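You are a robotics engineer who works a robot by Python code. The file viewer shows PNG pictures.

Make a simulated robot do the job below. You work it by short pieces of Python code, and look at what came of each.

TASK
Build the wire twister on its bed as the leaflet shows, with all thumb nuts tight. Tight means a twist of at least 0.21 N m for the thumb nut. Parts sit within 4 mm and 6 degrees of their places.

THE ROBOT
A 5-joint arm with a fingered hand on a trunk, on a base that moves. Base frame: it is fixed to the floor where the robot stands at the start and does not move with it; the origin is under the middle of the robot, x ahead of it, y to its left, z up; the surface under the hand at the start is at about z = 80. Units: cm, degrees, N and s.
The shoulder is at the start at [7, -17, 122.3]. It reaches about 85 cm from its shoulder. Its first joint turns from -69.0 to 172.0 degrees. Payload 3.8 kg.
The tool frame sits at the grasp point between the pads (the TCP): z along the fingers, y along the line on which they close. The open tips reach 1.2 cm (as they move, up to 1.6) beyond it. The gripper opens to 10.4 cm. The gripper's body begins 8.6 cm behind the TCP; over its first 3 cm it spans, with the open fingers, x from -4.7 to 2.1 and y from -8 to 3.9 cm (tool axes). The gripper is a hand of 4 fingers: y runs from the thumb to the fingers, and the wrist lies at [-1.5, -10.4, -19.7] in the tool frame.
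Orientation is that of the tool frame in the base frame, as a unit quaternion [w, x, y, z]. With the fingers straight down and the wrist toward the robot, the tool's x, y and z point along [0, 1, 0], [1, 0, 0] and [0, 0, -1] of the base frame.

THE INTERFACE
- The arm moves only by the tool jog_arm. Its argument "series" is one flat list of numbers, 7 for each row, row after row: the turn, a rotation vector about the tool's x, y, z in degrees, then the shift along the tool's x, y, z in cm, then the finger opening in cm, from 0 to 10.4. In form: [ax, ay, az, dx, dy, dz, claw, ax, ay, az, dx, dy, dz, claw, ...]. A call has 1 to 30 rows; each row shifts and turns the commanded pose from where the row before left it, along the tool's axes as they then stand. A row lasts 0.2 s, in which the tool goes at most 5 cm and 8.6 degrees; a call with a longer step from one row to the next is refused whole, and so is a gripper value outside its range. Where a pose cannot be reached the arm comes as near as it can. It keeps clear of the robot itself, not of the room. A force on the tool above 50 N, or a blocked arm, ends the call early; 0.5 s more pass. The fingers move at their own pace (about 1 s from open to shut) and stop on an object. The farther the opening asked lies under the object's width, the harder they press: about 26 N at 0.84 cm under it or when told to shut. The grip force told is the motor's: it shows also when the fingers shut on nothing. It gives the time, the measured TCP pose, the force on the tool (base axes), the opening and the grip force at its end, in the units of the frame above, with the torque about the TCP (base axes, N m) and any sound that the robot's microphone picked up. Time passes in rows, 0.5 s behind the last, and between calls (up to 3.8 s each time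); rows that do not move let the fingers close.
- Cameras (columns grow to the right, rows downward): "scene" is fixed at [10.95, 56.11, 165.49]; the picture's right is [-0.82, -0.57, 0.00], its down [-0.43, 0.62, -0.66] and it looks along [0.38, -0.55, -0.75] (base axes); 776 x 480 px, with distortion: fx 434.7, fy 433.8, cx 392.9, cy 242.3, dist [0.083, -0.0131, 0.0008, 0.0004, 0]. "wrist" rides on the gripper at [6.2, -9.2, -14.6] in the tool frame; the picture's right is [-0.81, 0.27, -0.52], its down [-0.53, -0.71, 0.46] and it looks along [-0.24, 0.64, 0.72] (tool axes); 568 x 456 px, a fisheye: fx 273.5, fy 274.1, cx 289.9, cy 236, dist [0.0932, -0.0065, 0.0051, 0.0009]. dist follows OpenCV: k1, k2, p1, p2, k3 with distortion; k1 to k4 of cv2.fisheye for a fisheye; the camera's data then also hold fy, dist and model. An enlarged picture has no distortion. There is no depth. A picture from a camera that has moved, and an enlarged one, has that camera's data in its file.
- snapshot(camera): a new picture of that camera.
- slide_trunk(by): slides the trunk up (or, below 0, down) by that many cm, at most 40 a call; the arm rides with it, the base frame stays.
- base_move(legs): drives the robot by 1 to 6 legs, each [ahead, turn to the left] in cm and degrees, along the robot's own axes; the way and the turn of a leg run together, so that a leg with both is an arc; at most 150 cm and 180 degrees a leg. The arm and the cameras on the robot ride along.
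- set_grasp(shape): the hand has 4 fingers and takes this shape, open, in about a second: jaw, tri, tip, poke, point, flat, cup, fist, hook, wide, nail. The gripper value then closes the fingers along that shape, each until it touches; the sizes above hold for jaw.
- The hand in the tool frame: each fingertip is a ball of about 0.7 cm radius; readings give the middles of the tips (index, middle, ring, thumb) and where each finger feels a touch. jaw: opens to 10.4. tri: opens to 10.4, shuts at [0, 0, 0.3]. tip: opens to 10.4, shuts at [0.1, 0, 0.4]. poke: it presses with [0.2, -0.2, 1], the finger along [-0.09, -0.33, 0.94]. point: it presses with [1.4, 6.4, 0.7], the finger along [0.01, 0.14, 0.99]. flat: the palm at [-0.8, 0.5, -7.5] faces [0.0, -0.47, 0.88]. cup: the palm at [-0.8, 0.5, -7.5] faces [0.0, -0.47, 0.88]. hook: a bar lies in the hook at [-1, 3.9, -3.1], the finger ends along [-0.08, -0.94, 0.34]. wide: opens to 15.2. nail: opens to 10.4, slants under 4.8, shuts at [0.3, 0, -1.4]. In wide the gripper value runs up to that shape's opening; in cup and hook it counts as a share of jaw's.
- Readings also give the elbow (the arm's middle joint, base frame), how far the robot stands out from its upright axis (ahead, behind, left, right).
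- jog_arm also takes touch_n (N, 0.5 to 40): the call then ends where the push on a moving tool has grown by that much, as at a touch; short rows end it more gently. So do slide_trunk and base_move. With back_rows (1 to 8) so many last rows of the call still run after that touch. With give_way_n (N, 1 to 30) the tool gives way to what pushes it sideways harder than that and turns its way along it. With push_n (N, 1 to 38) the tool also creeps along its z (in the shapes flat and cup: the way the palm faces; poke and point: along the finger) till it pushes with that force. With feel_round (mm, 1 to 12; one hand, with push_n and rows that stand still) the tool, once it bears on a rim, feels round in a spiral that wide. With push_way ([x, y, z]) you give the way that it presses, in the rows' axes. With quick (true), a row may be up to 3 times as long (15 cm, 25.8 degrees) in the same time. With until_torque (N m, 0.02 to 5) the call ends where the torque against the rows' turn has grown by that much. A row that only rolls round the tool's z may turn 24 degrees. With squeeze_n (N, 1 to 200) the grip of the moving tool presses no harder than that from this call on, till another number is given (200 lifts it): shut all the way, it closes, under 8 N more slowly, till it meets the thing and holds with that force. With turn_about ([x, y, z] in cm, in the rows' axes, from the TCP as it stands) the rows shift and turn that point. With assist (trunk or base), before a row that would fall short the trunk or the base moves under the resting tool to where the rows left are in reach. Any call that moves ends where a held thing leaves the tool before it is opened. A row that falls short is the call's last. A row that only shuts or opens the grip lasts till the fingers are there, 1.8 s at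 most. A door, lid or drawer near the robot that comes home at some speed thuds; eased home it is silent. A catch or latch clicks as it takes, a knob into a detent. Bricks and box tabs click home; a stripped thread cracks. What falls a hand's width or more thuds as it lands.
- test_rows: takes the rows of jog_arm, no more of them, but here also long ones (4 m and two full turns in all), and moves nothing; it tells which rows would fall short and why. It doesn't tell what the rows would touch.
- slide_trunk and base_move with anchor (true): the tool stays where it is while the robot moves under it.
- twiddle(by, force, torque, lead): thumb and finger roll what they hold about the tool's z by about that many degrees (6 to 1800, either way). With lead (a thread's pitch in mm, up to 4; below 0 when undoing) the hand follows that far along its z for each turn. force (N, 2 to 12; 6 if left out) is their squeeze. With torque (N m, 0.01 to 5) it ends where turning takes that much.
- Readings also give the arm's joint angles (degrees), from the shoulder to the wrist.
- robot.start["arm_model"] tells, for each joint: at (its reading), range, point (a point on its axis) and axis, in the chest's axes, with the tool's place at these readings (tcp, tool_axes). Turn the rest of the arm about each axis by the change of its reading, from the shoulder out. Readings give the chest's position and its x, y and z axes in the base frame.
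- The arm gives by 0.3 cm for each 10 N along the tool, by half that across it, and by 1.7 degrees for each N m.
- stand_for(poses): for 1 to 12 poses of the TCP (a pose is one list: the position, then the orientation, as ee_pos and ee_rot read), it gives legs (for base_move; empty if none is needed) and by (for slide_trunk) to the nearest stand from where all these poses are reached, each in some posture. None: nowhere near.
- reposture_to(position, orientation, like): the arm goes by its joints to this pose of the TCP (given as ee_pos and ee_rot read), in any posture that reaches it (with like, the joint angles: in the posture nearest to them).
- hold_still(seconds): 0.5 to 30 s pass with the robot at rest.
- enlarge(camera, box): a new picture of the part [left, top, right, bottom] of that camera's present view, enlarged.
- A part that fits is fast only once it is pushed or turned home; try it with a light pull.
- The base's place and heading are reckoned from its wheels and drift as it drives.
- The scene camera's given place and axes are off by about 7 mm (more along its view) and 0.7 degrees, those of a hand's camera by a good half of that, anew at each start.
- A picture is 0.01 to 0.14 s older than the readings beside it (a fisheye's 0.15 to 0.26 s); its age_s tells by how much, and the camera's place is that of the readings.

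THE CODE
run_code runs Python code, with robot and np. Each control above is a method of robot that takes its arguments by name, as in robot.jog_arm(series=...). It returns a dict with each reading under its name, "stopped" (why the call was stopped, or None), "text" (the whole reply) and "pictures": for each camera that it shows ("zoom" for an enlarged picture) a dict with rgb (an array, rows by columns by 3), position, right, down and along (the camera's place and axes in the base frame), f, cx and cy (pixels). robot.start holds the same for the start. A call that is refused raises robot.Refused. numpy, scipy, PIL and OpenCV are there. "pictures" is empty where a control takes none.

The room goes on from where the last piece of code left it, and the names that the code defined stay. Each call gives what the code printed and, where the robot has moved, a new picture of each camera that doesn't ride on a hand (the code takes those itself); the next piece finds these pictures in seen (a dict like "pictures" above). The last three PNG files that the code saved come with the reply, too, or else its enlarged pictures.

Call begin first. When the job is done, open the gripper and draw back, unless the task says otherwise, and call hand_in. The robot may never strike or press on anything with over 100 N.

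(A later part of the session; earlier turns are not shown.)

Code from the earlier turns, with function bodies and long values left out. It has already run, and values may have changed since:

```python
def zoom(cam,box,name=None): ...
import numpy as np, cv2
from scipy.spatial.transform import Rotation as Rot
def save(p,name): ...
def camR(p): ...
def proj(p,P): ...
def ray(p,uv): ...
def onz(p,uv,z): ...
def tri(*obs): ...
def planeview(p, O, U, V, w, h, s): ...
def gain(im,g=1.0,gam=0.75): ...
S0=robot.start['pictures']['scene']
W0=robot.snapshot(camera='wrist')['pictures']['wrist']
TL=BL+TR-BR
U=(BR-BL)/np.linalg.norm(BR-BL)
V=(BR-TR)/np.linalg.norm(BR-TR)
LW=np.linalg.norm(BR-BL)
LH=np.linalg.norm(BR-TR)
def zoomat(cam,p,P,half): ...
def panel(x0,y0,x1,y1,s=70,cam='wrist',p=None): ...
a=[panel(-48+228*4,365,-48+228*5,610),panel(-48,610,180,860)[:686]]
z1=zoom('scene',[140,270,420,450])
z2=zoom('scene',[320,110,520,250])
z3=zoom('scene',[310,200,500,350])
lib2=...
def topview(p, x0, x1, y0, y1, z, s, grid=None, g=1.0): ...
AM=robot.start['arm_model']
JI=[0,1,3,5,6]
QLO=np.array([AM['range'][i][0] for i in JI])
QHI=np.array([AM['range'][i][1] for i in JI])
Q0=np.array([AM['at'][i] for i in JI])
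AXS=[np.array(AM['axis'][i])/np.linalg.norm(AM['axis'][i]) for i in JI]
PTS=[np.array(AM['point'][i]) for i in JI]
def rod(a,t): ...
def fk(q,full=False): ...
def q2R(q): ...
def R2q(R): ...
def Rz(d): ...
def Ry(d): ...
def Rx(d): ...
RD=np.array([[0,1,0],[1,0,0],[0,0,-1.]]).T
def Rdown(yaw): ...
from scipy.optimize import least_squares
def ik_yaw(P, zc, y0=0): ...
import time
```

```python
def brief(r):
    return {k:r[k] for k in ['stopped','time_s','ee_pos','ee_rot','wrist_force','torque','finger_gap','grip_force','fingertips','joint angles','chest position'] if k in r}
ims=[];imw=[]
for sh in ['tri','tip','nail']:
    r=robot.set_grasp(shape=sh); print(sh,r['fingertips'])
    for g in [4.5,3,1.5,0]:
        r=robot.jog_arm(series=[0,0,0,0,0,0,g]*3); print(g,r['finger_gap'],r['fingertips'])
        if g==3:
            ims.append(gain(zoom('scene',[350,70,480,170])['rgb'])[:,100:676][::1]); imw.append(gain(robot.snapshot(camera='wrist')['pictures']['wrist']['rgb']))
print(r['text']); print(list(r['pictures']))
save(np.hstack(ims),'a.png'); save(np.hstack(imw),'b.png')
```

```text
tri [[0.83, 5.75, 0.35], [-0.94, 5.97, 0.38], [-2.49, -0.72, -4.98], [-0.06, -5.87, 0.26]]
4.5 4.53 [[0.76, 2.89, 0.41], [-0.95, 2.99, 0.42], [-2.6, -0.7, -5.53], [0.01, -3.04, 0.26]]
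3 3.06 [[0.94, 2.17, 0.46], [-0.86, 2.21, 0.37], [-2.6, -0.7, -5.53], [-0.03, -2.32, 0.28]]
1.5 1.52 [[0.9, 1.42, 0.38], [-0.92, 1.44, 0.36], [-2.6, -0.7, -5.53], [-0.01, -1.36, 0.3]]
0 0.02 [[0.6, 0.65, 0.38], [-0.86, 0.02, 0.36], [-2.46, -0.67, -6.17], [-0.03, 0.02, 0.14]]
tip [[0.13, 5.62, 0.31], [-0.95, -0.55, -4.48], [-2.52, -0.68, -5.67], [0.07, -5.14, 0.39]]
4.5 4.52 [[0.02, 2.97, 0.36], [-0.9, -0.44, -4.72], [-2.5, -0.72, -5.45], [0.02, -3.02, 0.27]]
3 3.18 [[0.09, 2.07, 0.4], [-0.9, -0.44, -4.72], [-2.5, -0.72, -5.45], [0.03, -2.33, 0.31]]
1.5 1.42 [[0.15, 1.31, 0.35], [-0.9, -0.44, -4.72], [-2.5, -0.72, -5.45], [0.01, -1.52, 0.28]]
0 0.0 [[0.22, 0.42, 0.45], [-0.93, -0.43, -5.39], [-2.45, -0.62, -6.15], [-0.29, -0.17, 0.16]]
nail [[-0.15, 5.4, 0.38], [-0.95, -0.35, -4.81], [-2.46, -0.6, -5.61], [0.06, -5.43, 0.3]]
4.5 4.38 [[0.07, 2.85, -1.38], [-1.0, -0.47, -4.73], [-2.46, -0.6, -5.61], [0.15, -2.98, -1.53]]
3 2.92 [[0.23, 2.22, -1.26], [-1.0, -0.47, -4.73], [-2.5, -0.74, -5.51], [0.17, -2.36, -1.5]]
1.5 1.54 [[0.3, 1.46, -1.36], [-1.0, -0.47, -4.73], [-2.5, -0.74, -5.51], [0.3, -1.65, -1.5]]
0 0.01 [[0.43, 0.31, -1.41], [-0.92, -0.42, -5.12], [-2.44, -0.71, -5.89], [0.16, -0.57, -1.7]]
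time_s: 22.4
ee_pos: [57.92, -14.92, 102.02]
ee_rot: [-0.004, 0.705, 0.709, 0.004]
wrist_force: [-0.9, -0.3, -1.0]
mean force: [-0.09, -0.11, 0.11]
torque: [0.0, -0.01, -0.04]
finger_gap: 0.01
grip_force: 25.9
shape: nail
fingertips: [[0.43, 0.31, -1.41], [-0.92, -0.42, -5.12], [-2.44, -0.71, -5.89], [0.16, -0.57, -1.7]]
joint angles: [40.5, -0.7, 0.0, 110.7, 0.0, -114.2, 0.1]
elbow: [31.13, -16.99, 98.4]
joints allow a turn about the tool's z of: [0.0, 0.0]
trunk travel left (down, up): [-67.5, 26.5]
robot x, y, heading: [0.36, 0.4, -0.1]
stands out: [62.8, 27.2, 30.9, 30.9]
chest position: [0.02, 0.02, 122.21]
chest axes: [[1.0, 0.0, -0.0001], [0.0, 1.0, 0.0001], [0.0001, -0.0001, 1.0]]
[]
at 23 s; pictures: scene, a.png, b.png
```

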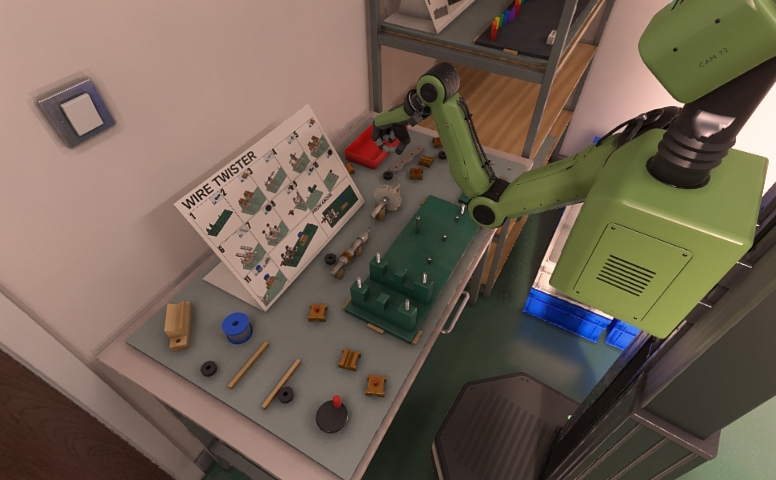

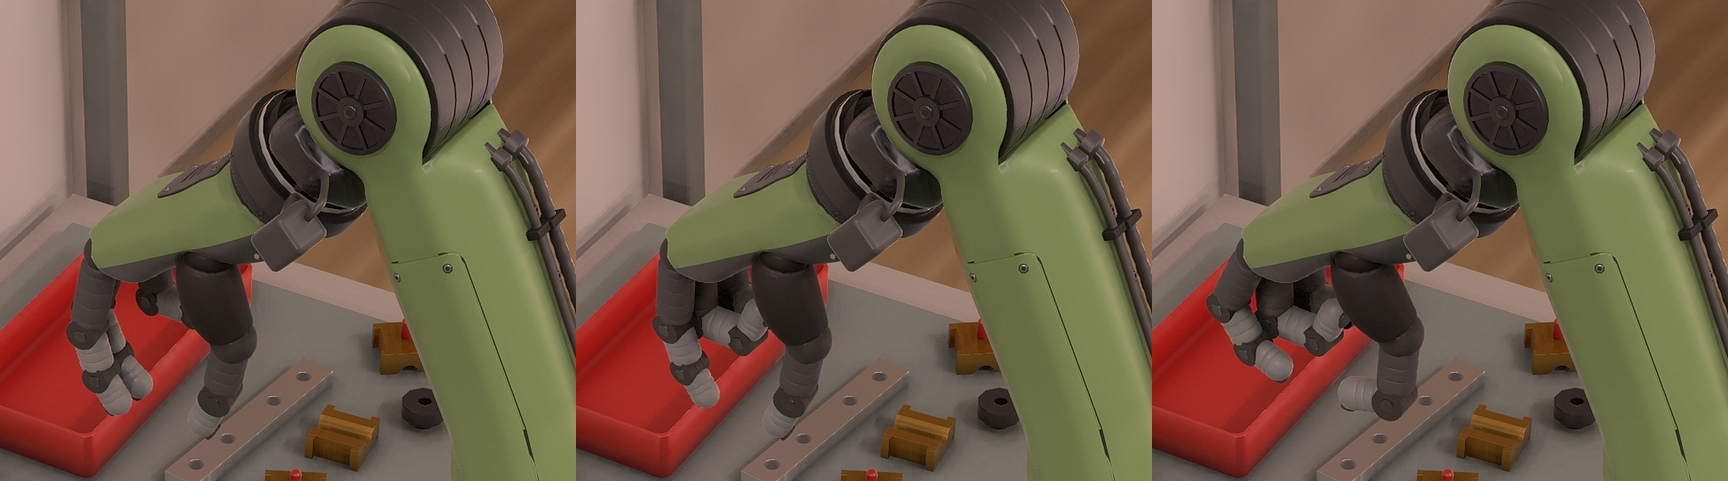

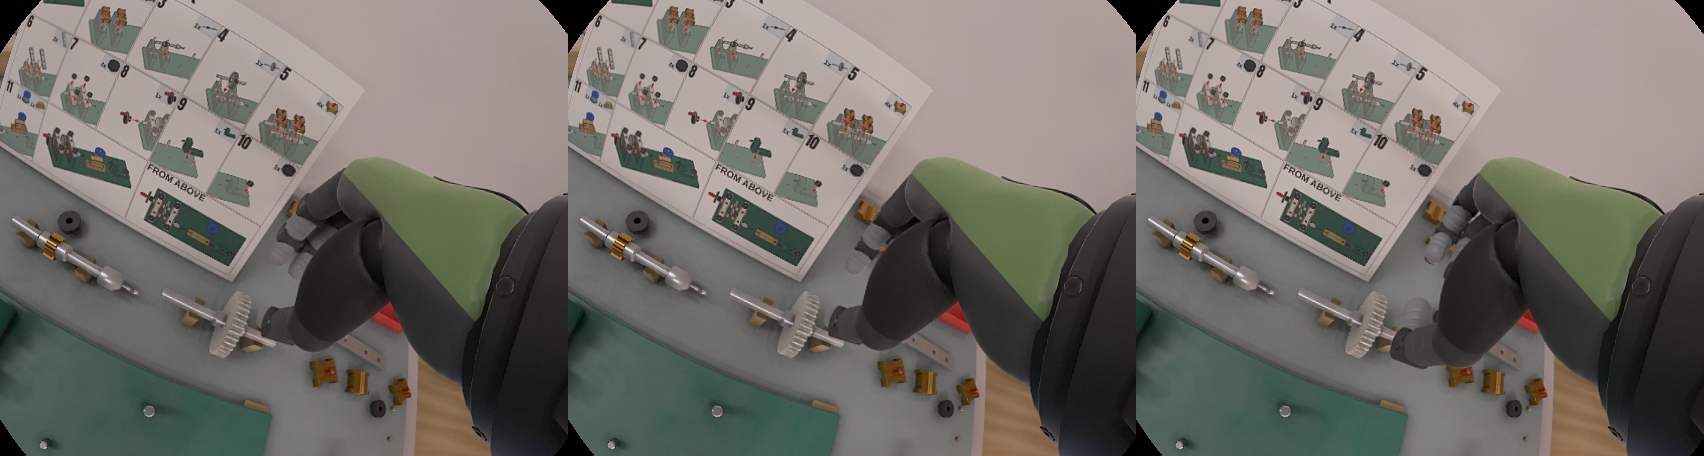

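```python
lib3=r'''
from scipy.optimize import least_squares
class St: pass
if 'st' not in globals(): st=St(); st.g=10.0
LOG=globals().get('LOG',[])
def upd(r):
    st.r=r; st.P=np.array(r['ee_pos']); st.R=q2R(r['ee_rot']); st.q=np.array([r['joint angles'][i] for i in JI])
    st.C=np.array(r['chest position']); st.CR=np.array(r['chest axes']).T; st.F=np.array(r.get('mean force',r['wrist_force'])); st.T=np.array(r['torque'])
    st.tips=np.array(r['fingertips']); st.gap=r['finger_gap']; st.b=np.array(r['robot x, y, heading'])
    LOG.append((st.q.copy(),st.P.copy(),st.R.copy(),st.C.copy(),st.CR.copy()))
    return r
def yawof(R): return np.degrees(np.arctan2(R[1,1],R[0,1]))
def tiltof(R): return np.degrees(np.arccos(np.clip(-R[2,2],-1,1)))
def show(tag=''):
    r=st.r; ex=[l for l in r['text'].split('\n') if l.split(':')[0] not in ('time_s','ee_pos','ee_rot','wrist_force','mean force','torque','finger_gap','grip_force','shape','fingertips','joint angles','elbow','trunk travel left (down, up)','robot x, y, heading','stands out','chest position','chest axes',"joints allow a turn about the tool's z of")]
    print(tag,'P',st.P,'yaw %.1f tilt %.1f'%(yawof(st.R),tiltof(st.R)),'q',st.q,'zc %.1f'%st.C[2],'F',st.F.round(1),'gap',st.gap,'gf',r['grip_force'],' | '.join(ex))
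def jog(rows,**k):
    rows=np.asarray(rows,float).reshape(-1,7); st.g=float(rows[-1,6])
    return upd(robot.jog_arm(series=[float(v) for v in rows.ravel()],**k))
def hold(s=0.5): return upd(robot.hold_still(seconds=s))
def trunk(by,**k): return upd(robot.slide_trunk(by=float(by),**k))
def shape(s): 
    r=upd(robot.set_grasp(shape=s)); st.g=10.4 if s!='wide' else 15.2; return r
def grip(g,n=2,**k): return jog([[0,0,0,0,0,0,g]]*n,**k)
def mkrow(P0,R0,P1,R1,g): return np.r_[np.degrees(Rot.from_matrix(R0.T@R1).as_rotvec()),R0.T@(P1-P0),g]
def fkw(q):
    p,R=fk(q); return st.C+st.CR@p,st.CR@R
def snap(cam='wrist'):
    p=robot.snapshot(camera=cam)['pictures'][cam]; p['P']=st.P.copy(); p['R']=st.R.copy(); return p
def goq(q,step=3.0,astep=6.0,g=None,**k):
    g=st.g if g is None else g
    q=np.asarray(q,float); q0=st.q.copy()
    for n in range(1,200):
        ps=[fkw(q0+(q-q0)*i/n) for i in range(n+1)]
        rows=np.array([mkrow(*ps[i],*ps[i+1],g) for i in range(n)])
        if np.linalg.norm(rows[:,:3],axis=1).max()<astep and np.linalg.norm(rows[:,3:6],axis=1).max()<step: break
    for i in range(0,n,30):
        r=jog(rows[i:i+30],**k)
        if r['stopped']: break
    return r
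'''
open('lib3.py','w').write(lib3); exec(lib3)
shape('tip'); grip(3)
trunk(10); show()
print(fkw(st.q)[0])
qt=np.array([25,-10,100,-85,-10.])
print(fkw(qt)[0])
goq(qt); show(); print(fkw(st.q)[0], st.r['text'])
```

```text
P [ 58.05 -14.85 111.99] yaw 0.3 tilt 0.5 q [  40.4   -0.7  110.6 -114.1    0.1] zc 132.3 F [-0.6 -0.3  0.1] gap 3.1 gf 0.0 
[ 58.027 -14.888 112.014]
[59.878 -6.721 98.228]
 P [60.05 -6.67 98.29] yaw 11.7 tilt 4.8 q [ 25.3 -10.   99.7 -85.2 -10. ] zc 132.3 F [-1.3  0.1  0.6] gap 3.1 gf 0.1 
[59.946 -6.669 98.292] time_s: 31.5
ee_pos: [60.05, -6.67, 98.29]
ee_rot: [0.006, 0.63, 0.775, 0.041]
wrist_force: [-1.3, 0.1, 0.6]
torque: [0.02, -0.02, -0.01]
finger_gap: 3.1
grip_force: 0.1
shape: tip
fingertips: [[-0.04, 2.17, 0.37], [-0.96, -0.46, -4.68], [-2.56, -0.66, -5.54], [-0.02, -2.33, 0.31]]
joint angles: [25.3, -10.0, 0.0, 99.7, 0.0, -85.2, -10.0]
elbow: [24.01, -10.93, 103.46]
joints allow a turn about the tool's z of: [0.0, 0.0]
trunk travel left (down, up): [-77.5, 16.5]
robot x, y, heading: [0.36, 0.4, -0.1]
stands out: [64.4, 27.2, 30.9, 30.9]
chest position: [0.02, -0.02, 132.32]
chest axes: [[1.0, 0.0, 0.0], [0.0, 1.0, 0.0], [0.0, 0.0, 1.0]]
at 31 s; pictures: scene
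```

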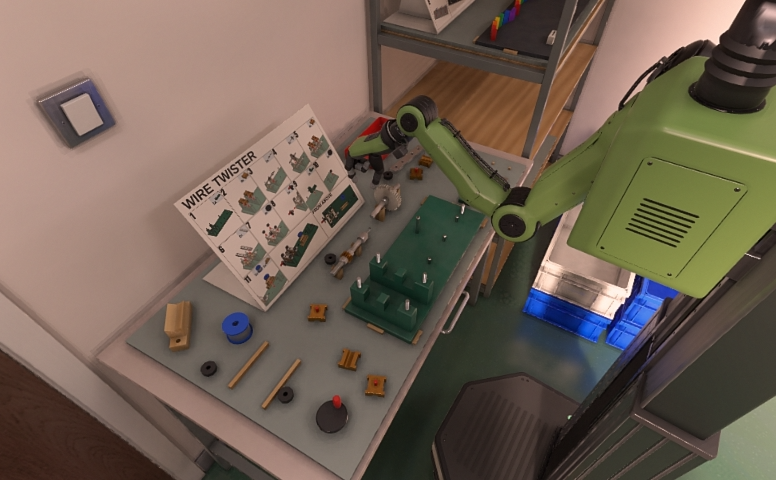

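```python
lib4=r'''
HANDS=np.array([[0,0,0.3,0.9],[0,3,0,1.0],[0,-3,0,1.0],[0,4.5,-3,1.4],[0,-4.5,-3,1.5],[-1,4,-7,3],[-1.5,0,-5,2.2],[0,-4,-7,2.5],[-1.3,0,-10,3.5],[-1.3,-4,-12,4],[-1.5,-7,-15.5,4.5],[-1.5,-10.4,-19.7,5],[6.2,-9.2,-14.6,2.8]])
def spheres(q,C,CR):
    p,R,pts,axs=fk(q,True)
    sh=np.array([7,-16.9,0.]); el=pts[2]; wr=pts[3]
    S=[np.r_[sh+(el-sh)*t,5.5] for t in (0.4,0.7,1)]+[np.r_[el+(wr-el)*t,4.8] for t in (0.25,0.5,0.75)]
    S=np.vstack([np.array(S),np.c_[HANDS[:,:3]@R.T+p,HANDS[:,3]]])
    S[:,:3]=S[:,:3]@CR.T+C
    return S
def boxd(S,lo,hi):
    d=np.maximum(np.maximum(np.array(lo)-S[:,:3],S[:,:3]-np.array(hi)),0); return np.linalg.norm(d,axis=1)-S[:,3]
def envd(S):
    # S in world; bench frame is turned by 3.7 deg about (35,0)
    B=S.copy(); B[:,:3]=(S[:,:3]-[35,0,0])@Rz(3.7)+[35,0,0]
    d={}
    d['table']=boxd(B,[30,-58,60],[92,52,80])
    d['ped']=boxd(B,[36,2,80],[53,16,91])
    d['wall']=90.5-B[:,0]-B[:,3]
    d['shelf']=boxd(B,[36,-170,0],[95,-58,220])
    # leaflet: slab
    n=np.array([-0.866,0,0.5]); v=np.array([0.5,0,0.866]); L=B.copy(); rel=B[:,:3]-[68,0,80]
    L[:,0]=rel@n; L[:,1]=rel[:,1]; L[:,2]=rel@v
    d['leaf']=boxd(L,[-10,-18,0],[0,26,32])
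    return d
def clearance(q,C=None,CR=None,skip=0):
    S=spheres(q,st.C if C is None else C,st.CR if CR is None else CR)
    d=envd(S); return min((v.min(),k,int(v.argmin())) for k,v in d.items())
def pathclear(q1,q0=None):
    q0=st.q if q0 is None else q0
    return min(clearance(q0+(np.asarray(q1)-q0)*t) for t in np.linspace(0,1,12))
def ikw(P,R,w=(1,1,0.02),q0=None,C=None,CR=None):
    # base fixed, trunk fixed; weights for rot errors about world x,y,z (cm per deg)
    C=st.C if C is None else C; CR=st.CR if CR is None else CR; q0=st.q if q0 is None else q0
    def f(x):
        p,Rr=fk(x); return np.r_[(C+CR@p-P)*5,np.degrees(Rot.from_matrix(CR@Rr@R.T).as_rotvec())*np.array(w)]
    s=least_squares(f,np.clip(q0,QLO+1.01,QHI-1.01),bounds=(QLO+1,QHI-1)); return s.x,s.fun
'''
open('lib4.py','w').write(lib4); exec(lib4)
z=zoom('wrist',[0,0,200,200]); print({k:v for k,v in z.items() if k!='rgb'},z['rgb'].shape)
z=zoom('wrist',[200,200,290,290]); print({k:v for k,v in z.items() if k!='rgb'},z['rgb'].shape)
cands=[]
for P,Rr in [((52,2,100),Rdown(25)),((45,-8,98),Rdown(15)),((42,-17,97),Rdown(0)@Rx(10)),((48,-28,98),Rdown(-20)),((55,-38,98),Rdown(-35)),((60,-30,98),Rdown(-20)@Ry(-15)),((45,-42,97),Rdown(-40)@Ry(-20)),((50,-20,97),Rdown(0)@Ry(-25)),((55,-15,99),Rdown(0)@Ry(25)),((50,-5,100),Rdown(0)@Ry(20)@Rx(-10)),((50,8,100),Rdown(30)@Rx(-15)),((40,0,100),Rdown(30)@Ry(-15)),((58,-12,100),Rdown(0)@Rx(-25))]:
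    q,e=ikw(np.array(P),Rr,w=(0.3,0.3,0.05)); p,R=fkw(q); cands.append(q)
    print(q.round(0),p,'yaw %.0f tilt %.0f'%(yawof(R),tiltof(R)),pathclear(q,cands[-2] if len(cands)>1 else st.q))
```

```text
{'position': array([ 48.7 ,  -3.36, 112.47]), 'right': array([ 0.405, -0.766,  0.5  ]), 'down': array([-0.56 , -0.64 , -0.526]), 'along': array([ 0.723, -0.067, -0.688]), 'f': 282.7, 'cx': 606.1, 'cy': 606.1, 'age_s': 0.162} (568, 568, 3)
{'position': array([ 48.7 ,  -3.36, 112.47]), 'right': array([ 0.405, -0.766,  0.5  ]), 'down': array([-0.56 , -0.64 , -0.526]), 'along': array([ 0.723, -0.067, -0.688]), 'f': 1664.1, 'cx': 567.0, 'cy': 226.5, 'age_s': 0.162} (568, 568, 3)
[  24.  -22.  105. -103.  -30.] [52.061  1.876 99.982] yaw 36 tilt 6 (np.float64(7.736455769707771), 'ped', 6)
[   7.  -13.  129. -101.  -21.] [45.    -8.001 98.   ] yaw 19 tilt 0 (np.float64(7.2997362017128555), 'ped', 7)
[   7.    3.  132. -112.    5.] [ 42.    -16.998  97.   ] yaw -5 tilt 10 (np.float64(11.080817420581742), 'ped', 7)
[  10.   19.  123. -101.   32.] [ 48.001 -27.997  97.999] yaw -30 tilt 0 (np.float64(15.461065994781876), 'table', 7)
[ 22.  27. 100. -95.  42.] [ 55.001 -37.998  97.999] yaw -47 tilt 0 (np.float64(12.147133677366256), 'shelf', 11)
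[ 27.  15.  96. -87.  -2.] [ 59.999 -30.003  98.   ] yaw -5 tilt 14 (np.float64(12.147133677366256), 'shelf', 11)
[   8.   36.  114. -101.   31.] [ 44.999 -42.001  97.001] yaw -36 tilt 20 (np.float64(10.998602883431978), 'shelf', 11)
[  7.   3. 124. -88. -32.] [ 50.    -20.005  97.   ] yaw 24 tilt 24 (np.float64(10.998602883431978), 'shelf', 11)
[ 13.   2. 118. -87.  39.] [ 55.    -14.995  99.   ] yaw -31 tilt 24 (np.float64(15.819994083674365), 'table', 6)
[  5. -16. 127. -83.   6.] [ 50.  -5. 100.] yaw -6 tilt 22 (np.float64(10.309006887660871), 'ped', 8)
[  33.  -22.   88. -114.   15.] [50.887  6.39  99.568] yaw 9 tilt 38 (np.float64(5.302481650439622), 'ped', 7)
[   7.  -22.  131. -114.   -8.] [40.492 -1.097 99.622] yaw 14 tilt 21 (np.float64(5.866366495651533), 'ped', 7)
[  9.  -5. 116. -64.  -6.] [ 58. -12. 100.] yaw 4 tilt 25 (np.float64(7.642300531649193), 'ped', 7)
at 31 s; pictures: 060_zoom.png, 061_zoom.png
```

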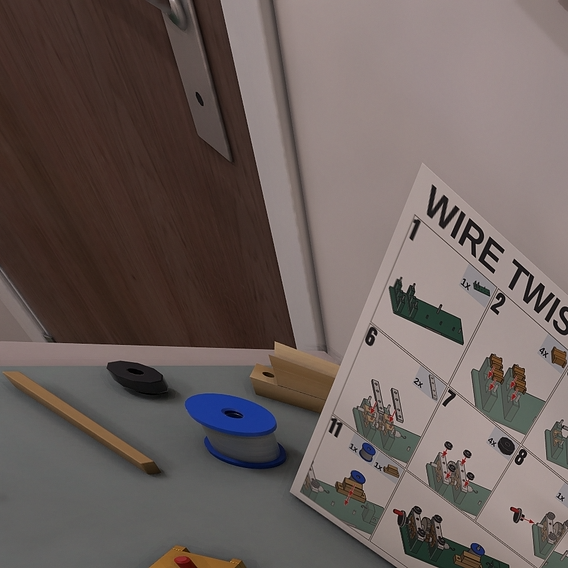

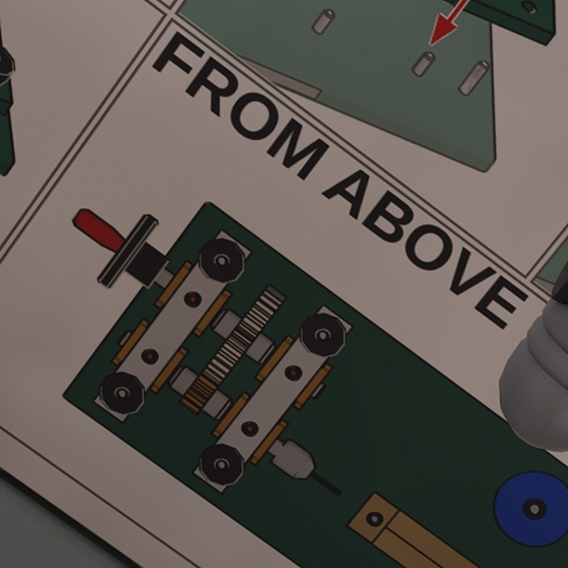

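```python
def tiles(boxes=None):
    if boxes is None: boxes=[[x,y,x+150,y+150] for x in (20,160,300) for y in (10,155,300) if not (x==300 and y==155)]
    out=[]
    for b in boxes:
        z=zoom('wrist',b); z['P']=st.P.copy(); z['R']=st.R.copy(); out.append(z)
    return out
CAL=[]
t0=time.time()
for q in cands:
    r=goq(q); hold(0.5)
    if r['stopped']: show('STOP'); break
    CAL.append(dict(q=st.q.copy(),P=st.P.copy(),R=st.R.copy(),full=snap(),tiles=tiles()))
    print(round(time.time()-t0),end=' '); show()
m=[cv2.resize(gain(c['full']['rgb']),(426,342),interpolation=cv2.INTER_AREA) for c in CAL[:12]]
save(np.vstack([np.hstack(m[i:i+4]) for i in (0,4,8)]),'a.png')
```

```text
13  P [58.97 -5.4  98.37] yaw 14.7 tilt 3.8 q [ 24.9 -11.6 100.8 -87.4 -12.6] zc 132.3 F [ 0.1 -0.2  0.1] gap 3.1 gf 0.1 
23  P [58.98 -5.42 98.38] yaw 14.6 tilt 3.9 q [ 24.9 -11.6 100.8 -87.4 -12.6] zc 132.3 F [ 0.1 -0.3 -0.1] gap 3.1 gf 0.0 
37  P [ 42.06 -17.09  96.91] yaw -4.8 tilt 10.0 q [   6.8    2.8  131.5 -111.5    4.9] zc 132.3 F [ 0.3 -0.3 -0. ] gap 3.1 gf 0.1 
50  P [ 48.17 -28.    98.09] yaw -30.0 tilt 0.4 q [   9.9   19.3  123.2 -101.    32.1] zc 132.3 F [-0.1  0.1  0.2] gap 3.1 gf 0.0 
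61  P [ 55.06 -38.07  98.03] yaw -46.9 tilt 0.5 q [ 22.1  26.6 100.1 -95.5  42.5] zc 132.3 F [ 0.  -0.   0.2] gap 3.1 gf 0.0 
71  P [ 59.8  -30.04  97.89] yaw -5.0 tilt 14.7 q [ 26.8  14.9  96.6 -86.9  -2.2] zc 132.3 F [ 0.1 -0.3 -0.1] gap 3.1 gf 0.0 
83  P [ 44.94 -41.98  96.89] yaw -35.5 tilt 19.8 q [   7.6   35.7  113.9 -100.5   30.7] zc 132.3 F [-0.   0.3 -0.1] gap 3.1 gf 0.0 
98  P [ 49.94 -19.88  97.08] yaw 24.3 tilt 24.0 q [  7.7   3.3 123.9 -88.3 -31.6] zc 132.2 F [0.4 0.4 0.2] gap 3.1 gf 0.1 
109  P [ 55.11 -15.03  98.73] yaw -30.8 tilt 24.4 q [ 13.    1.9 117.3 -86.6  39.3] zc 132.2 F [-0.   0.1 -0.1] gap 3.1 gf 0.0 
121  P [51.6  -7.69 99.16] yaw -13.2 tilt 22.6 q [  7.3  -9.9 123.7 -84.2  16.6] zc 132.2 F [-0.1  0.2  0.1] gap 3.1 gf 0.2 
132  P [51.58 -7.69 99.13] yaw -12.6 tilt 22.3 q [  7.7 -10.1 123.5 -84.8  16. ] zc 132.2 F [ 0.   0.1 -0. ] gap 3.1 gf 0.1 
142  P [51.59 -7.7  99.13] yaw -12.7 tilt 22.2 q [  7.7 -10.  123.5 -84.8  16. ] zc 132.2 F [-0.3 -0.2  0.3] gap 3.1 gf 0.1 
155  P [ 58.18 -12.    99.97] yaw 3.2 tilt 24.9 q [  9.7  -5.2 115.7 -63.7  -5.4] zc 132.2 F [-0.2  0.4 -0.2] gap 3.1 gf 0.0
at 58 s; pictures: scene, a.png
```

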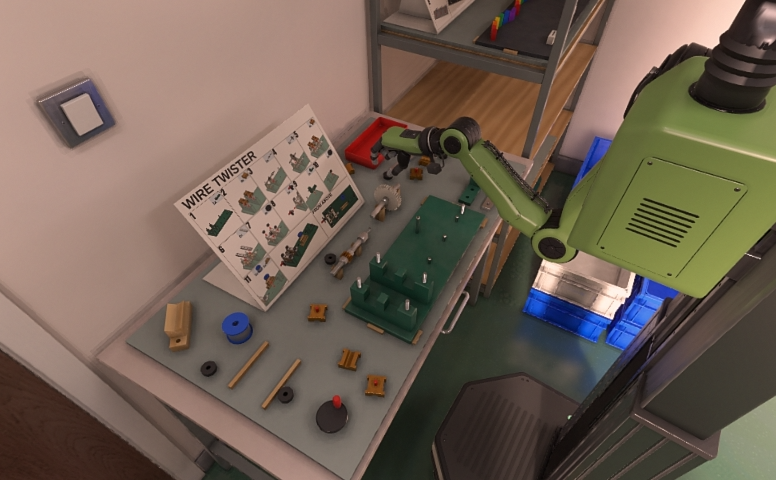

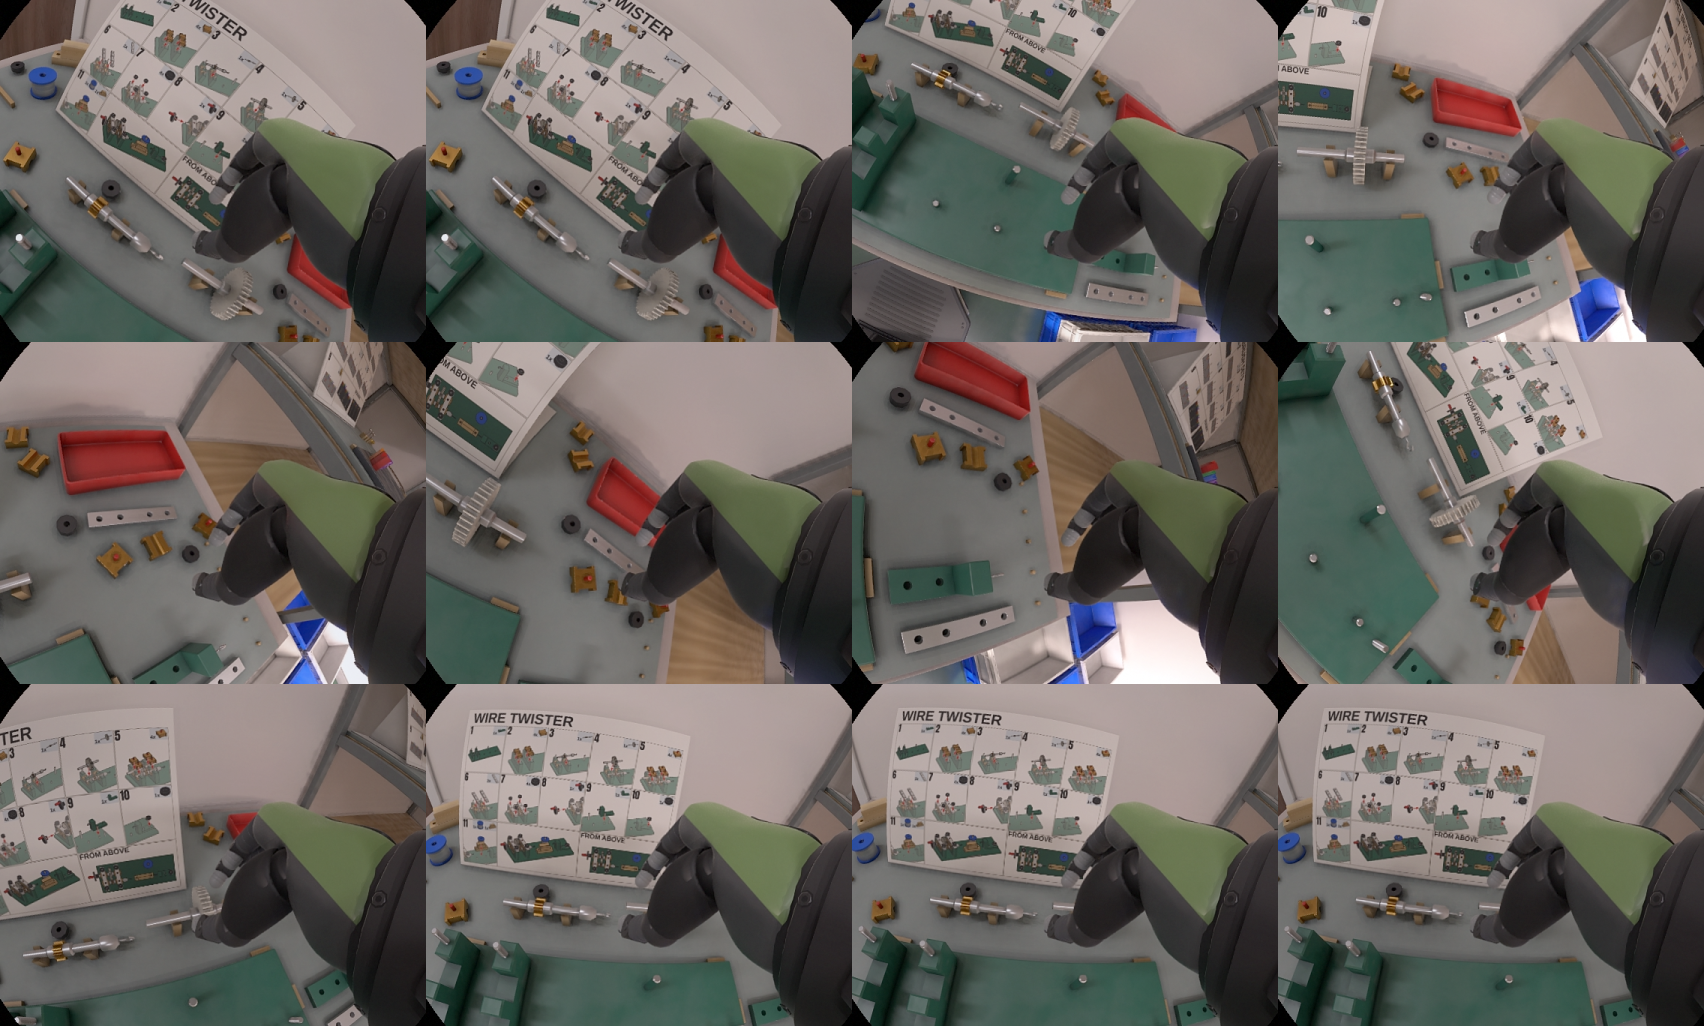

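```python
lib5=r'''
sift=cv2.SIFT_create(nfeatures=3000,contrastThreshold=0.02)
def handmask_fish():
    m=np.zeros((456,568),np.uint8)
    cv2.fillPoly(m,[np.array([[262,285],[275,235],[335,160],[375,148],[450,170],[568,185],[568,456],[450,456],[440,360],[385,325],[310,362],[245,360],[240,320]],np.int32)],255)
    return m
HM=handmask_fish()
def feats_plane(z,O,Uu,Vv,w,h,s,full=None):
    W,H=int(w*s),int(h*s); u,v=np.meshgrid(np.arange(W)/s,np.arange(H)/s)
    P=np.asarray(O)+u.reshape(-1,1)*Uu+v.reshape(-1,1)*Vv
    q=proj(z,P).astype(np.float32); hh,ww=z['rgb'].shape[:2]
    ok=(q[:,0]>3)&(q[:,0]<ww-4)&(q[:,1]>3)&(q[:,1]<hh-4)&(((P-z['position'])@z['along'])>1)
    if ok.sum()<2000: return None
    if full is not None:
        f=proj(full,P); fx=np.clip(f[:,0],0,567).astype(int); fy=np.clip(f[:,1],0,455).astype(int); ok&=HM[fy,fx]==0
    im=cv2.remap(cv2.cvtColor(z['rgb'].astype(np.uint8),cv2.COLOR_RGB2GRAY),q[:,0].reshape(H,W),q[:,1].reshape(H,W),cv2.INTER_LINEAR)
    m=cv2.erode(ok.reshape(H,W).astype(np.uint8)*255,np.ones((13,13),np.uint8))
    if m.sum()==0: return None
    im=np.clip(im.astype(float)*200/np.percentile(im[m>0],95),0,255).astype(np.uint8)
    k,d=sift.detectAndCompute(im,m)
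    if d is None: return None
    uv=np.array([p.pt for p in k])/s; sz=np.array([p.size for p in k])
    P=np.asarray(O)+uv[:,:1]*Uu+uv[:,1:]*Vv
    c=(P-z['position'])@camR(z).T; c/=np.linalg.norm(c,axis=1)[:,None]
    return dict(uv=uv,des=d,c=c,P=P,sz=sz)
def catf(fs):
    fs=[f for f in fs if f is not None]
    return {k:np.concatenate([f[k] for f in fs]) for k in fs[0]} if fs else None
def matchf(a,b,rad=2.0):
    from scipy.spatial.distance import cdist
    D=cdist(a['des'],b['des']); D[cdist(a['uv'],b['uv'])>rad]=1e4
    j=D.argmin(1); i=np.arange(len(j)); d1=D[i,j]; back=D.argmin(0)[j]==i
    D[i,j]=1e4; d2=D.min(1)
    ok=back&(d1<230)&(d1<0.75*d2)
    return i[ok],j[ok]
'''
open('lib5.py','w').write(lib5); exec(lib5)
use=[0,2,3,4,5,6,7,8,9,12]
V=V-U*(U@V); V/=np.linalg.norm(V)
FL={}
for i in use:
    FL[i]=catf([feats_plane(z,TL,U,V,LW,LH,25,CAL[i]['full']) for z in CAL[i]['tiles']]); print(i,None if FL[i] is None else len(FL[i]['uv']),end='; ')
M=[]
for a in use:
    for b in use:
        if a<b and FL[a] and FL[b]:
            i,j=matchf(FL[a],FL[b])
            if len(i)<12: continue
            Hh,inl=cv2.findHomography(FL[a]['uv'][i],FL[b]['uv'][j],cv2.RANSAC,0.05); inl=inl.ravel()>0
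            if inl.sum()>=10: M.append((a,b,i[inl],j[inl])); print(a,b,inl.sum(),(FL[a]['uv'][i[inl]]-FL[b]['uv'][j[inl]]).mean(0).round(2),end='; ')
```

```text
0 4053; 2 3748; 3 1731; 4 None; 5 1595; 6 None; 7 3689; 8 3827; 9 4987; 12 5049; 0 2 775 [0.07 1.33]; 0 3 16 [-0.35  1.28]; 0 5 13 [0.44 0.57]; 0 7 758 [0.86 1.07]; 0 8 734 [0.77 0.63]; 0 9 1174 [-0.12  0.9 ]; 0 12 1226 [0.46 0.64]; 2 3 395 [ 1.07 -0.18]; 2 5 170 [ 1.56 -0.66]; 2 7 917 [ 0.55 -0.27]; 2 8 762 [ 0.29 -0.57]; 2 9 971 [-0.35 -0.34]; 2 12 979 [ 0.16 -0.6 ]; 3 5 683 [ 0.71 -0.73]; 3 7 598 [-0.77 -0.05]; 3 8 521 [-0.96 -0.35]; 3 9 557 [-1.66 -0.16]; 3 12 480 [-1.31 -0.35]; 5 7 545 [-1.49  0.67]; 5 8 482 [-1.69  0.38]; 5 9 33 [-0.17 -0.25]; 5 12 144 [-1.92  0.23]; 7 8 954 [-0.18 -0.33]; 7 9 1022 [-0.91 -0.12]; 7 12 1062 [-0.45 -0.35]; 8 9 1040 [-0.75  0.21]; 8 12 1103 [-0.29  0.01]; 9 12 1568 [ 0.54 -0.21];
at 58 s; pictures: none, as the robot has not moved
```

```python
N0=np.cross(U,V)
rng=np.random.default_rng(0)
Ms=[]
for a,b,i,j in M:
    if len(i)<100: continue
    s=rng.choice(len(i),min(len(i),120),replace=False); Ms.append((a,b,FL[a]['c'][i[s]],FL[b]['c'][j[s]]))
ids=sorted({m[0] for m in Ms}|{m[1] for m in Ms})
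def orth(R):
    u,_,v=np.linalg.svd(R); return u@v
def campose(i,x):
    z=CAL[i]['tiles'][0]; Rc=orth(camR(z).T); k=9+6*ids.index(i)
    return z['position']+Rc@x[:3]+x[k:k+3], Rot.from_rotvec(np.radians(x[k+3:k+6])).as_matrix()@Rc@Rot.from_rotvec(np.radians(x[3:6])).as_matrix()
def res(x,sp=0.04,sr=0.06):
    n=N0+U*x[6]+V*x[7]; n/=np.linalg.norm(n); O=TL+U*LW/2+V*LH/2+N0*x[8]
    cp={i:campose(i,x) for i in ids}; out=[]
    for a,b,ca,cb in Ms:
        pp=[]
        for i,c in ((a,ca),(b,cb)):
            o,R=cp[i]; d=c@R.T; pp.append(o+d*(((O-o)@n)/(d@n))[:,None])
        dd=pp[0]-pp[1]; out+= [dd@U/0.03,dd@V/0.03]
    pr=x[9:].reshape(-1,6)/np.array([sp]*3+[sr]*3)
    return np.concatenate(out+[pr.ravel(),x[:3]/0.5,x[3:6]/0.5])
s=least_squares(res,np.zeros(9+6*len(ids)),loss='soft_l1')
x=s.x; print(x[:9]); print(x[9:].reshape(-1,6)); print(np.median(np.abs(s.fun))*0.03)
print(np.sqrt(np.diag(np.linalg.inv(s.jac.T@s.jac)))[:9])
XC=x.copy()
```

```text
[ 0.451  0.223  0.689 -0.282  0.136 -0.359 -0.007  0.006 -3.864]
[[-0.075  0.01  -0.005 -0.102 -0.087 -0.098]
 [-0.021 -0.04   0.036 -0.004 -0.025  0.074]
 [ 0.032 -0.011  0.018  0.069  0.032 -0.074]
 [-0.052  0.094 -0.019  0.056  0.093 -0.044]
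 [ 0.104  0.006 -0.004 -0.003  0.005  0.075]
 [-0.054 -0.018  0.018 -0.012 -0.042 -0.033]
 [ 0.057  0.007 -0.035 -0.155  0.007  0.011]
 [ 0.028 -0.004 -0.008  0.063  0.015  0.054]]
0.004555946125412279
[0.071 0.047 0.097 0.071 0.067 0.109 0.001 0.001 0.216]
at 58 s; pictures: none, as the robot has not moved
```

```python
n=N0+U*XC[6]+V*XC[7]; n/=np.linalg.norm(n); Oc=TL+U*LW/2+V*LH/2+N0*XC[8]
U=np.array([0,0,1.]); U=np.cross(n,U); U/=np.linalg.norm(U); 
if U[1]>0: U=-U
V=np.cross(n,U); N0=n
print(U,V,n,Oc)
WC=XC[:6].copy()
def fixcam(z,c):
    z=dict(z); Rc=orth(camR(z).T); z['position']=np.asarray(z['position'])+Rc@c[:3]; R=Rc@Rot.from_rotvec(np.radians(c[3:6])).as_matrix()
    z['right'],z['down'],z['along']=R.T; return z
LW,LH=50,38; TL=Oc-U*25-V*19
FL={}
for i in use:
    FL[i]=catf([feats_plane(fixcam(z,WC),TL,U,V,LW,LH,25,fixcam(CAL[i]['full'],WC)) for z in CAL[i]['tiles']])
ST=[zoom('scene',[x,y,x+125,y+78]) for x,y in [(170,150),(170,215),(240,100),(245,165),(240,235)]]
FL['s']=catf([feats_plane(z,TL,U,V,LW,LH,25) for z in ST])
keys=[k for k in FL if FL[k]]
Ms=[]
for ia,a in enumerate(keys):
    for b in keys[ia+1:]:
        i,j=matchf(FL[a],FL[b],3.0 if b=='s' else 0.6)
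        if len(i)<60: continue
        Hh,inl=cv2.findHomography(FL[a]['uv'][i],FL[b]['uv'][j],cv2.RANSAC,0.04); inl=inl.ravel()>0
        if inl.sum()>=60:
            i,j=i[inl],j[inl]; s=rng.choice(len(i),min(len(i),120),replace=False); Ms.append((a,b,FL[a]['c'][i[s]],FL[b]['c'][j[s]]))
            if b=='s': print(a,b,inl.sum(),(FL[a]['uv'][i]-FL[b]['uv'][j]).mean(0).round(2),end='; ')
ids=[k for k in keys if k!='s']
def campose(i,x):
    if i=='s':
        z=ST[0]; Rc=orth(camR(z).T); return z['position']+Rc@x[-6:-3],Rc@Rot.from_rotvec(np.radians(x[-3:])).as_matrix()
    z=CAL[i]['tiles'][0]; Rc=orth(camR(z).T); k=9+6*ids.index(i)
    return z['position']+Rc@x[:3]+x[k:k+3], Rot.from_rotvec(np.radians(x[k+3:k+6])).as_matrix()@Rc@Rot.from_rotvec(np.radians(x[3:6])).as_matrix()
def res(x,sp=0.05,sr=0.07):
    n=N0+U*x[6]+V*x[7]; n/=np.linalg.norm(n); O=TL+U*LW/2+V*LH/2+N0*x[8]
    cp={i:campose(i,x) for i in ids+['s']}; out=[]
    for a,b,ca,cb in Ms:
        pp=[]
        for i,c in ((a,ca),(b,cb)):
            o,R=cp[i]; d=c@R.T; pp.append(o+d*(((O-o)@n)/(d@n))[:,None])
        dd=pp[0]-pp[1]; out+= [dd@U/0.02,dd@V/0.02]
    pr=x[9:-6].reshape(-1,6)/np.array([sp]*3+[sr]*3)
    return np.concatenate(out+[pr.ravel(),x[:3]/0.5,x[3:6]/0.5,x[-6:]/1.0])
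x0=np.zeros(15+6*len(ids)); x0[:6]=WC
s=least_squares(res,x0,loss='soft_l1'); XC=s.x
print(XC[:9],XC[-6:],np.median(np.abs(s.fun))*0.02)
sd=np.sqrt(np.diag(np.linalg.inv(s.jac.T@s.jac))); print(sd[:9],sd[-6:])
WC=XC[:6].copy(); SC=XC[-6:].copy()
save(np.vstack([topview(fixcam(zoom('scene',[310,180,510,350]),SC),30,60,-35,22,81.5,25,grid=5)]),'a.png')
```

```text
[ 0.069 -0.998  0.   ] [-0.501 -0.035 -0.864] [ 0.862  0.06  -0.503] [72.252  6.747 94.801]
0 s 199 [2.65 1.2 ]; 9 s 297 [2.63 1.14]; [ 0.978  0.396 -0.035 -0.255  0.164 -0.518 -0.001  0.    -2.442] [ 1.832 -0.678  3.807  0.631  1.03   0.512] 0.004756724056674832
[0.172 0.09  0.253 0.082 0.079 0.138 0.002 0.001 0.665] [0.39  0.375 0.982 0.116 0.111 0.133]
at 58 s; pictures: a.png
```

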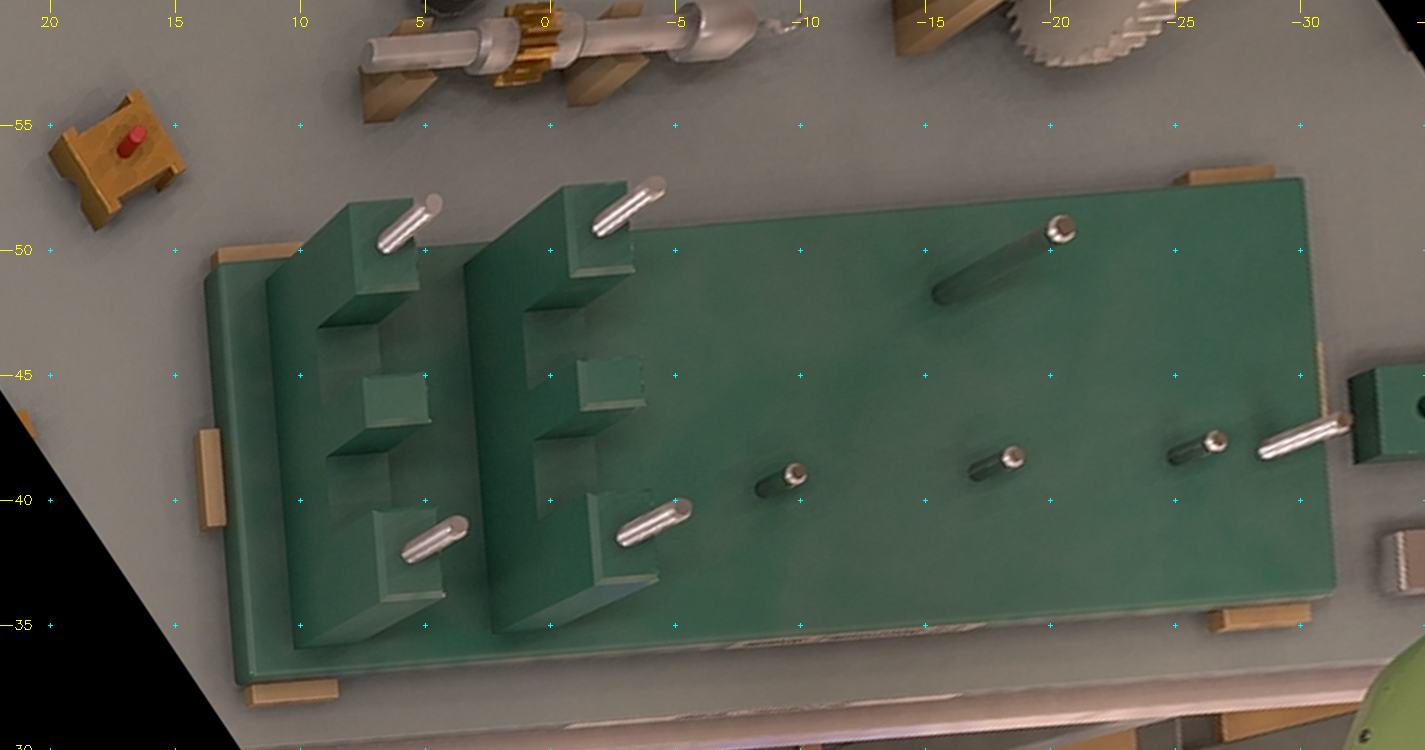

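```python
def getM(FL,rad,rads):
    keys=[k for k in FL if FL[k]]; Ms=[]
    for ia,a in enumerate(keys):
        for b in keys[ia+1:]:
            i,j=matchf(FL[a],FL[b],rads if b=='s' else rad)
            if len(i)<60: continue
            Hh,inl=cv2.findHomography(FL[a]['uv'][i],FL[b]['uv'][j],cv2.RANSAC,0.04); inl=inl.ravel()>0
            if inl.sum()>=60:
                i,j=i[inl],j[inl]; s=rng.choice(len(i),min(len(i),120),replace=False); Ms.append((a,b,FL[a]['c'][i[s]],FL[b]['c'][j[s]]))
    return Ms
Ms=getM(FL,4,5); print(len(Ms),[(m[0],m[1]) for m in Ms if m[1]=='s'])
def res(x,sp=0.05,sr=0.07):
    n=N0+U*x[6]+V*x[7]; n/=np.linalg.norm(n); O=TL+U*LW/2+V*LH/2+N0*x[8]
    cp={i:campose(i,x) for i in ids+['s']}; out=[]
    for a,b,ca,cb in Ms:
        o,R=cp[a]; d=ca@R.T; p=o+d*(((O-o)@n)/(d@n))[:,None]
        o,R=cp[b]; c=(p-o)@R; c/=np.linalg.norm(c,axis=1)[:,None]
        out.append(((c-cb)/(0.0003 if b=='s' else 0.0007)).ravel())
    pr=x[9:-6].reshape(-1,6)/np.array([sp]*3+[sr]*3)
    return np.concatenate(out+[pr.ravel(),x[:3]/0.5,x[3:6]/0.5,x[-6:]/1.0])
def rho(z):
    # robust only on image residuals
    npr=6*len(ids)+12; t=1+z; r=np.vstack([2*(t**0.5-1),t**-0.5,-0.5*t**-1.5])
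    r[0,-npr:]=z[-npr:]; r[1,-npr:]=1; r[2,-npr:]=0; return r
x0=np.zeros(15+6*len(ids))
s=least_squares(res,x0,loss=rho); XC=s.x
print(XC[:9],XC[-6:],np.median(np.abs(s.fun))); print(XC[9:-6].reshape(-1,6))
sd=np.sqrt(np.diag(np.linalg.inv(s.jac.T@s.jac))); print(sd[:9],sd[-6:])
WC=XC[:6].copy(); SC=XC[-6:].copy()
```

```text
36 [(0, 's'), (2, 's'), (3, 's'), (5, 's'), (7, 's'), (8, 's'), (9, 's'), (12, 's')]
[ 0.398  0.21   0.761 -0.295  0.162 -0.36   0.    -0.     0.3  ] [ 0.682  0.314 -0.045  0.406  0.928  0.61 ] 0.12363664949049219
[[-0.026  0.027 -0.003 -0.071 -0.082 -0.081]
 [-0.053 -0.042  0.051  0.017 -0.027  0.068]
 [ 0.03  -0.039  0.045  0.067  0.048 -0.073]
 [ 0.     0.     0.     0.     0.    -0.   ]
 [-0.014  0.05  -0.024  0.071  0.062 -0.055]
 [ 0.066 -0.004 -0.023  0.009  0.012  0.074]
 [-0.05  -0.029  0.019 -0.001 -0.055 -0.028]
 [ 0.038  0.026 -0.027 -0.147  0.021  0.01 ]
 [ 0.012  0.011 -0.037  0.067  0.026  0.054]]
[0.056 0.046 0.086 0.063 0.06  0.086 0.001 0.001 0.157] [0.143 0.144 0.23  0.07  0.068 0.081]
at 58 s; pictures: none, as the robot has not moved
```

```python
n=N0+U*XC[6]+V*XC[7]; n/=np.linalg.norm(n); Oc=TL+U*LW/2+V*LH/2+N0*XC[8]
U=np.cross(n,[0,0,1.]); U/=np.linalg.norm(U); U=-U if U[1]>0 else U; V=np.cross(n,U); N0=n; TL=Oc-U*25-V*19
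print(U,V,Oc)
lib6=r'''
def cw(z): return fixcam(z,WC)
def cs(z): return fixcam(z,SC)
def wfull():
    return cw(snap('wrist'))
def wcam():
    # corrected fisheye camera from the present tool pose, no picture
    p={k:W0[k] for k in ('f','fy','cx','cy','dist','model')}
    Rc=st.R@CAMR; p['position']=st.P+st.R@CAMT; p['right'],p['down'],p['along']=Rc.T; return cw(p)
def scam(): return cs({k:v for k,v in S0.items() if k!='rgb'})
def wz(P,half=45):
    q=proj(wcam(),P).mean(0); u=np.clip(q[0],half,568-half); v=np.clip(q[1],half,456-half)
    z=cw(zoom('wrist',[round(u-half),round(v-half),round(u+half),round(v+half)])); z['P']=st.P.copy(); z['R']=st.R.copy(); return z
def sz(P,half=65):
    q=proj(scam(),P).mean(0); hv=half*0.62; u=np.clip(q[0],half,776-half); v=np.clip(q[1],hv,480-hv)
    return cs(zoom('scene',[round(u-half),round(v-hv),round(u+half),round(v+hv)]))
def tipsw(): return st.tips@st.R.T+st.P
def drawball(im,p,P,r,col=(0,255,0)):
    d=P-p['position']; d/=np.linalg.norm(d); a=np.cross(d,[0.3,0.2,1]); a/=np.linalg.norm(a); b=np.cross(d,a)
    t=np.linspace(0,2*np.pi,40)[:,None]; q=proj(p,P+r*(np.cos(t)*a+np.sin(t)*b))
    cv2.polylines(im,[np.round(q*16).astype(np.int32)],True,col,1,cv2.LINE_AA,4)
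'''
z=CAL[-1]['tiles'][0]
CAMR=orth(np.mean([c['R'].T@camR(c['tiles'][0]).T for c in CAL],0)); CAMT=np.mean([c['R'].T@(c['tiles'][0]['position']-c['P']) for c in CAL],0); print(CAMT,CAMR)
open('lib6.py','w').write(lib6); exec(lib6)
grip(5,3); hold()
T=tipsw(); a=wz(st.P,70); b=sz(st.P,50)
ims=[]
for p in (a,b):
    im=gain(p['rgb'],1.1)
    for k in (0,3): drawball(im,p,T[k],0.72)
    ims.append(im)
save(np.hstack([ims[0],np.pad(ims[1],((0,568-ims[1].shape[0]),(0,0),(0,0)))]),'a.png'); print(st.tips)
```

```text
[ 0.069 -0.998  0.   ] [-0.501 -0.035 -0.865] [72.511  6.765 94.65 ]
[  6.189  -9.282 -14.582] [[-0.811 -0.532 -0.244]
 [ 0.274 -0.713  0.645]
 [-0.517  0.456  0.725]]
[[ 0.02  3.24  0.33]
 [-0.96 -0.46 -4.68]
 [-2.56 -0.66 -5.54]
 [ 0.06 -3.29  0.28]]
at 59 s; pictures: scene, a.png
```

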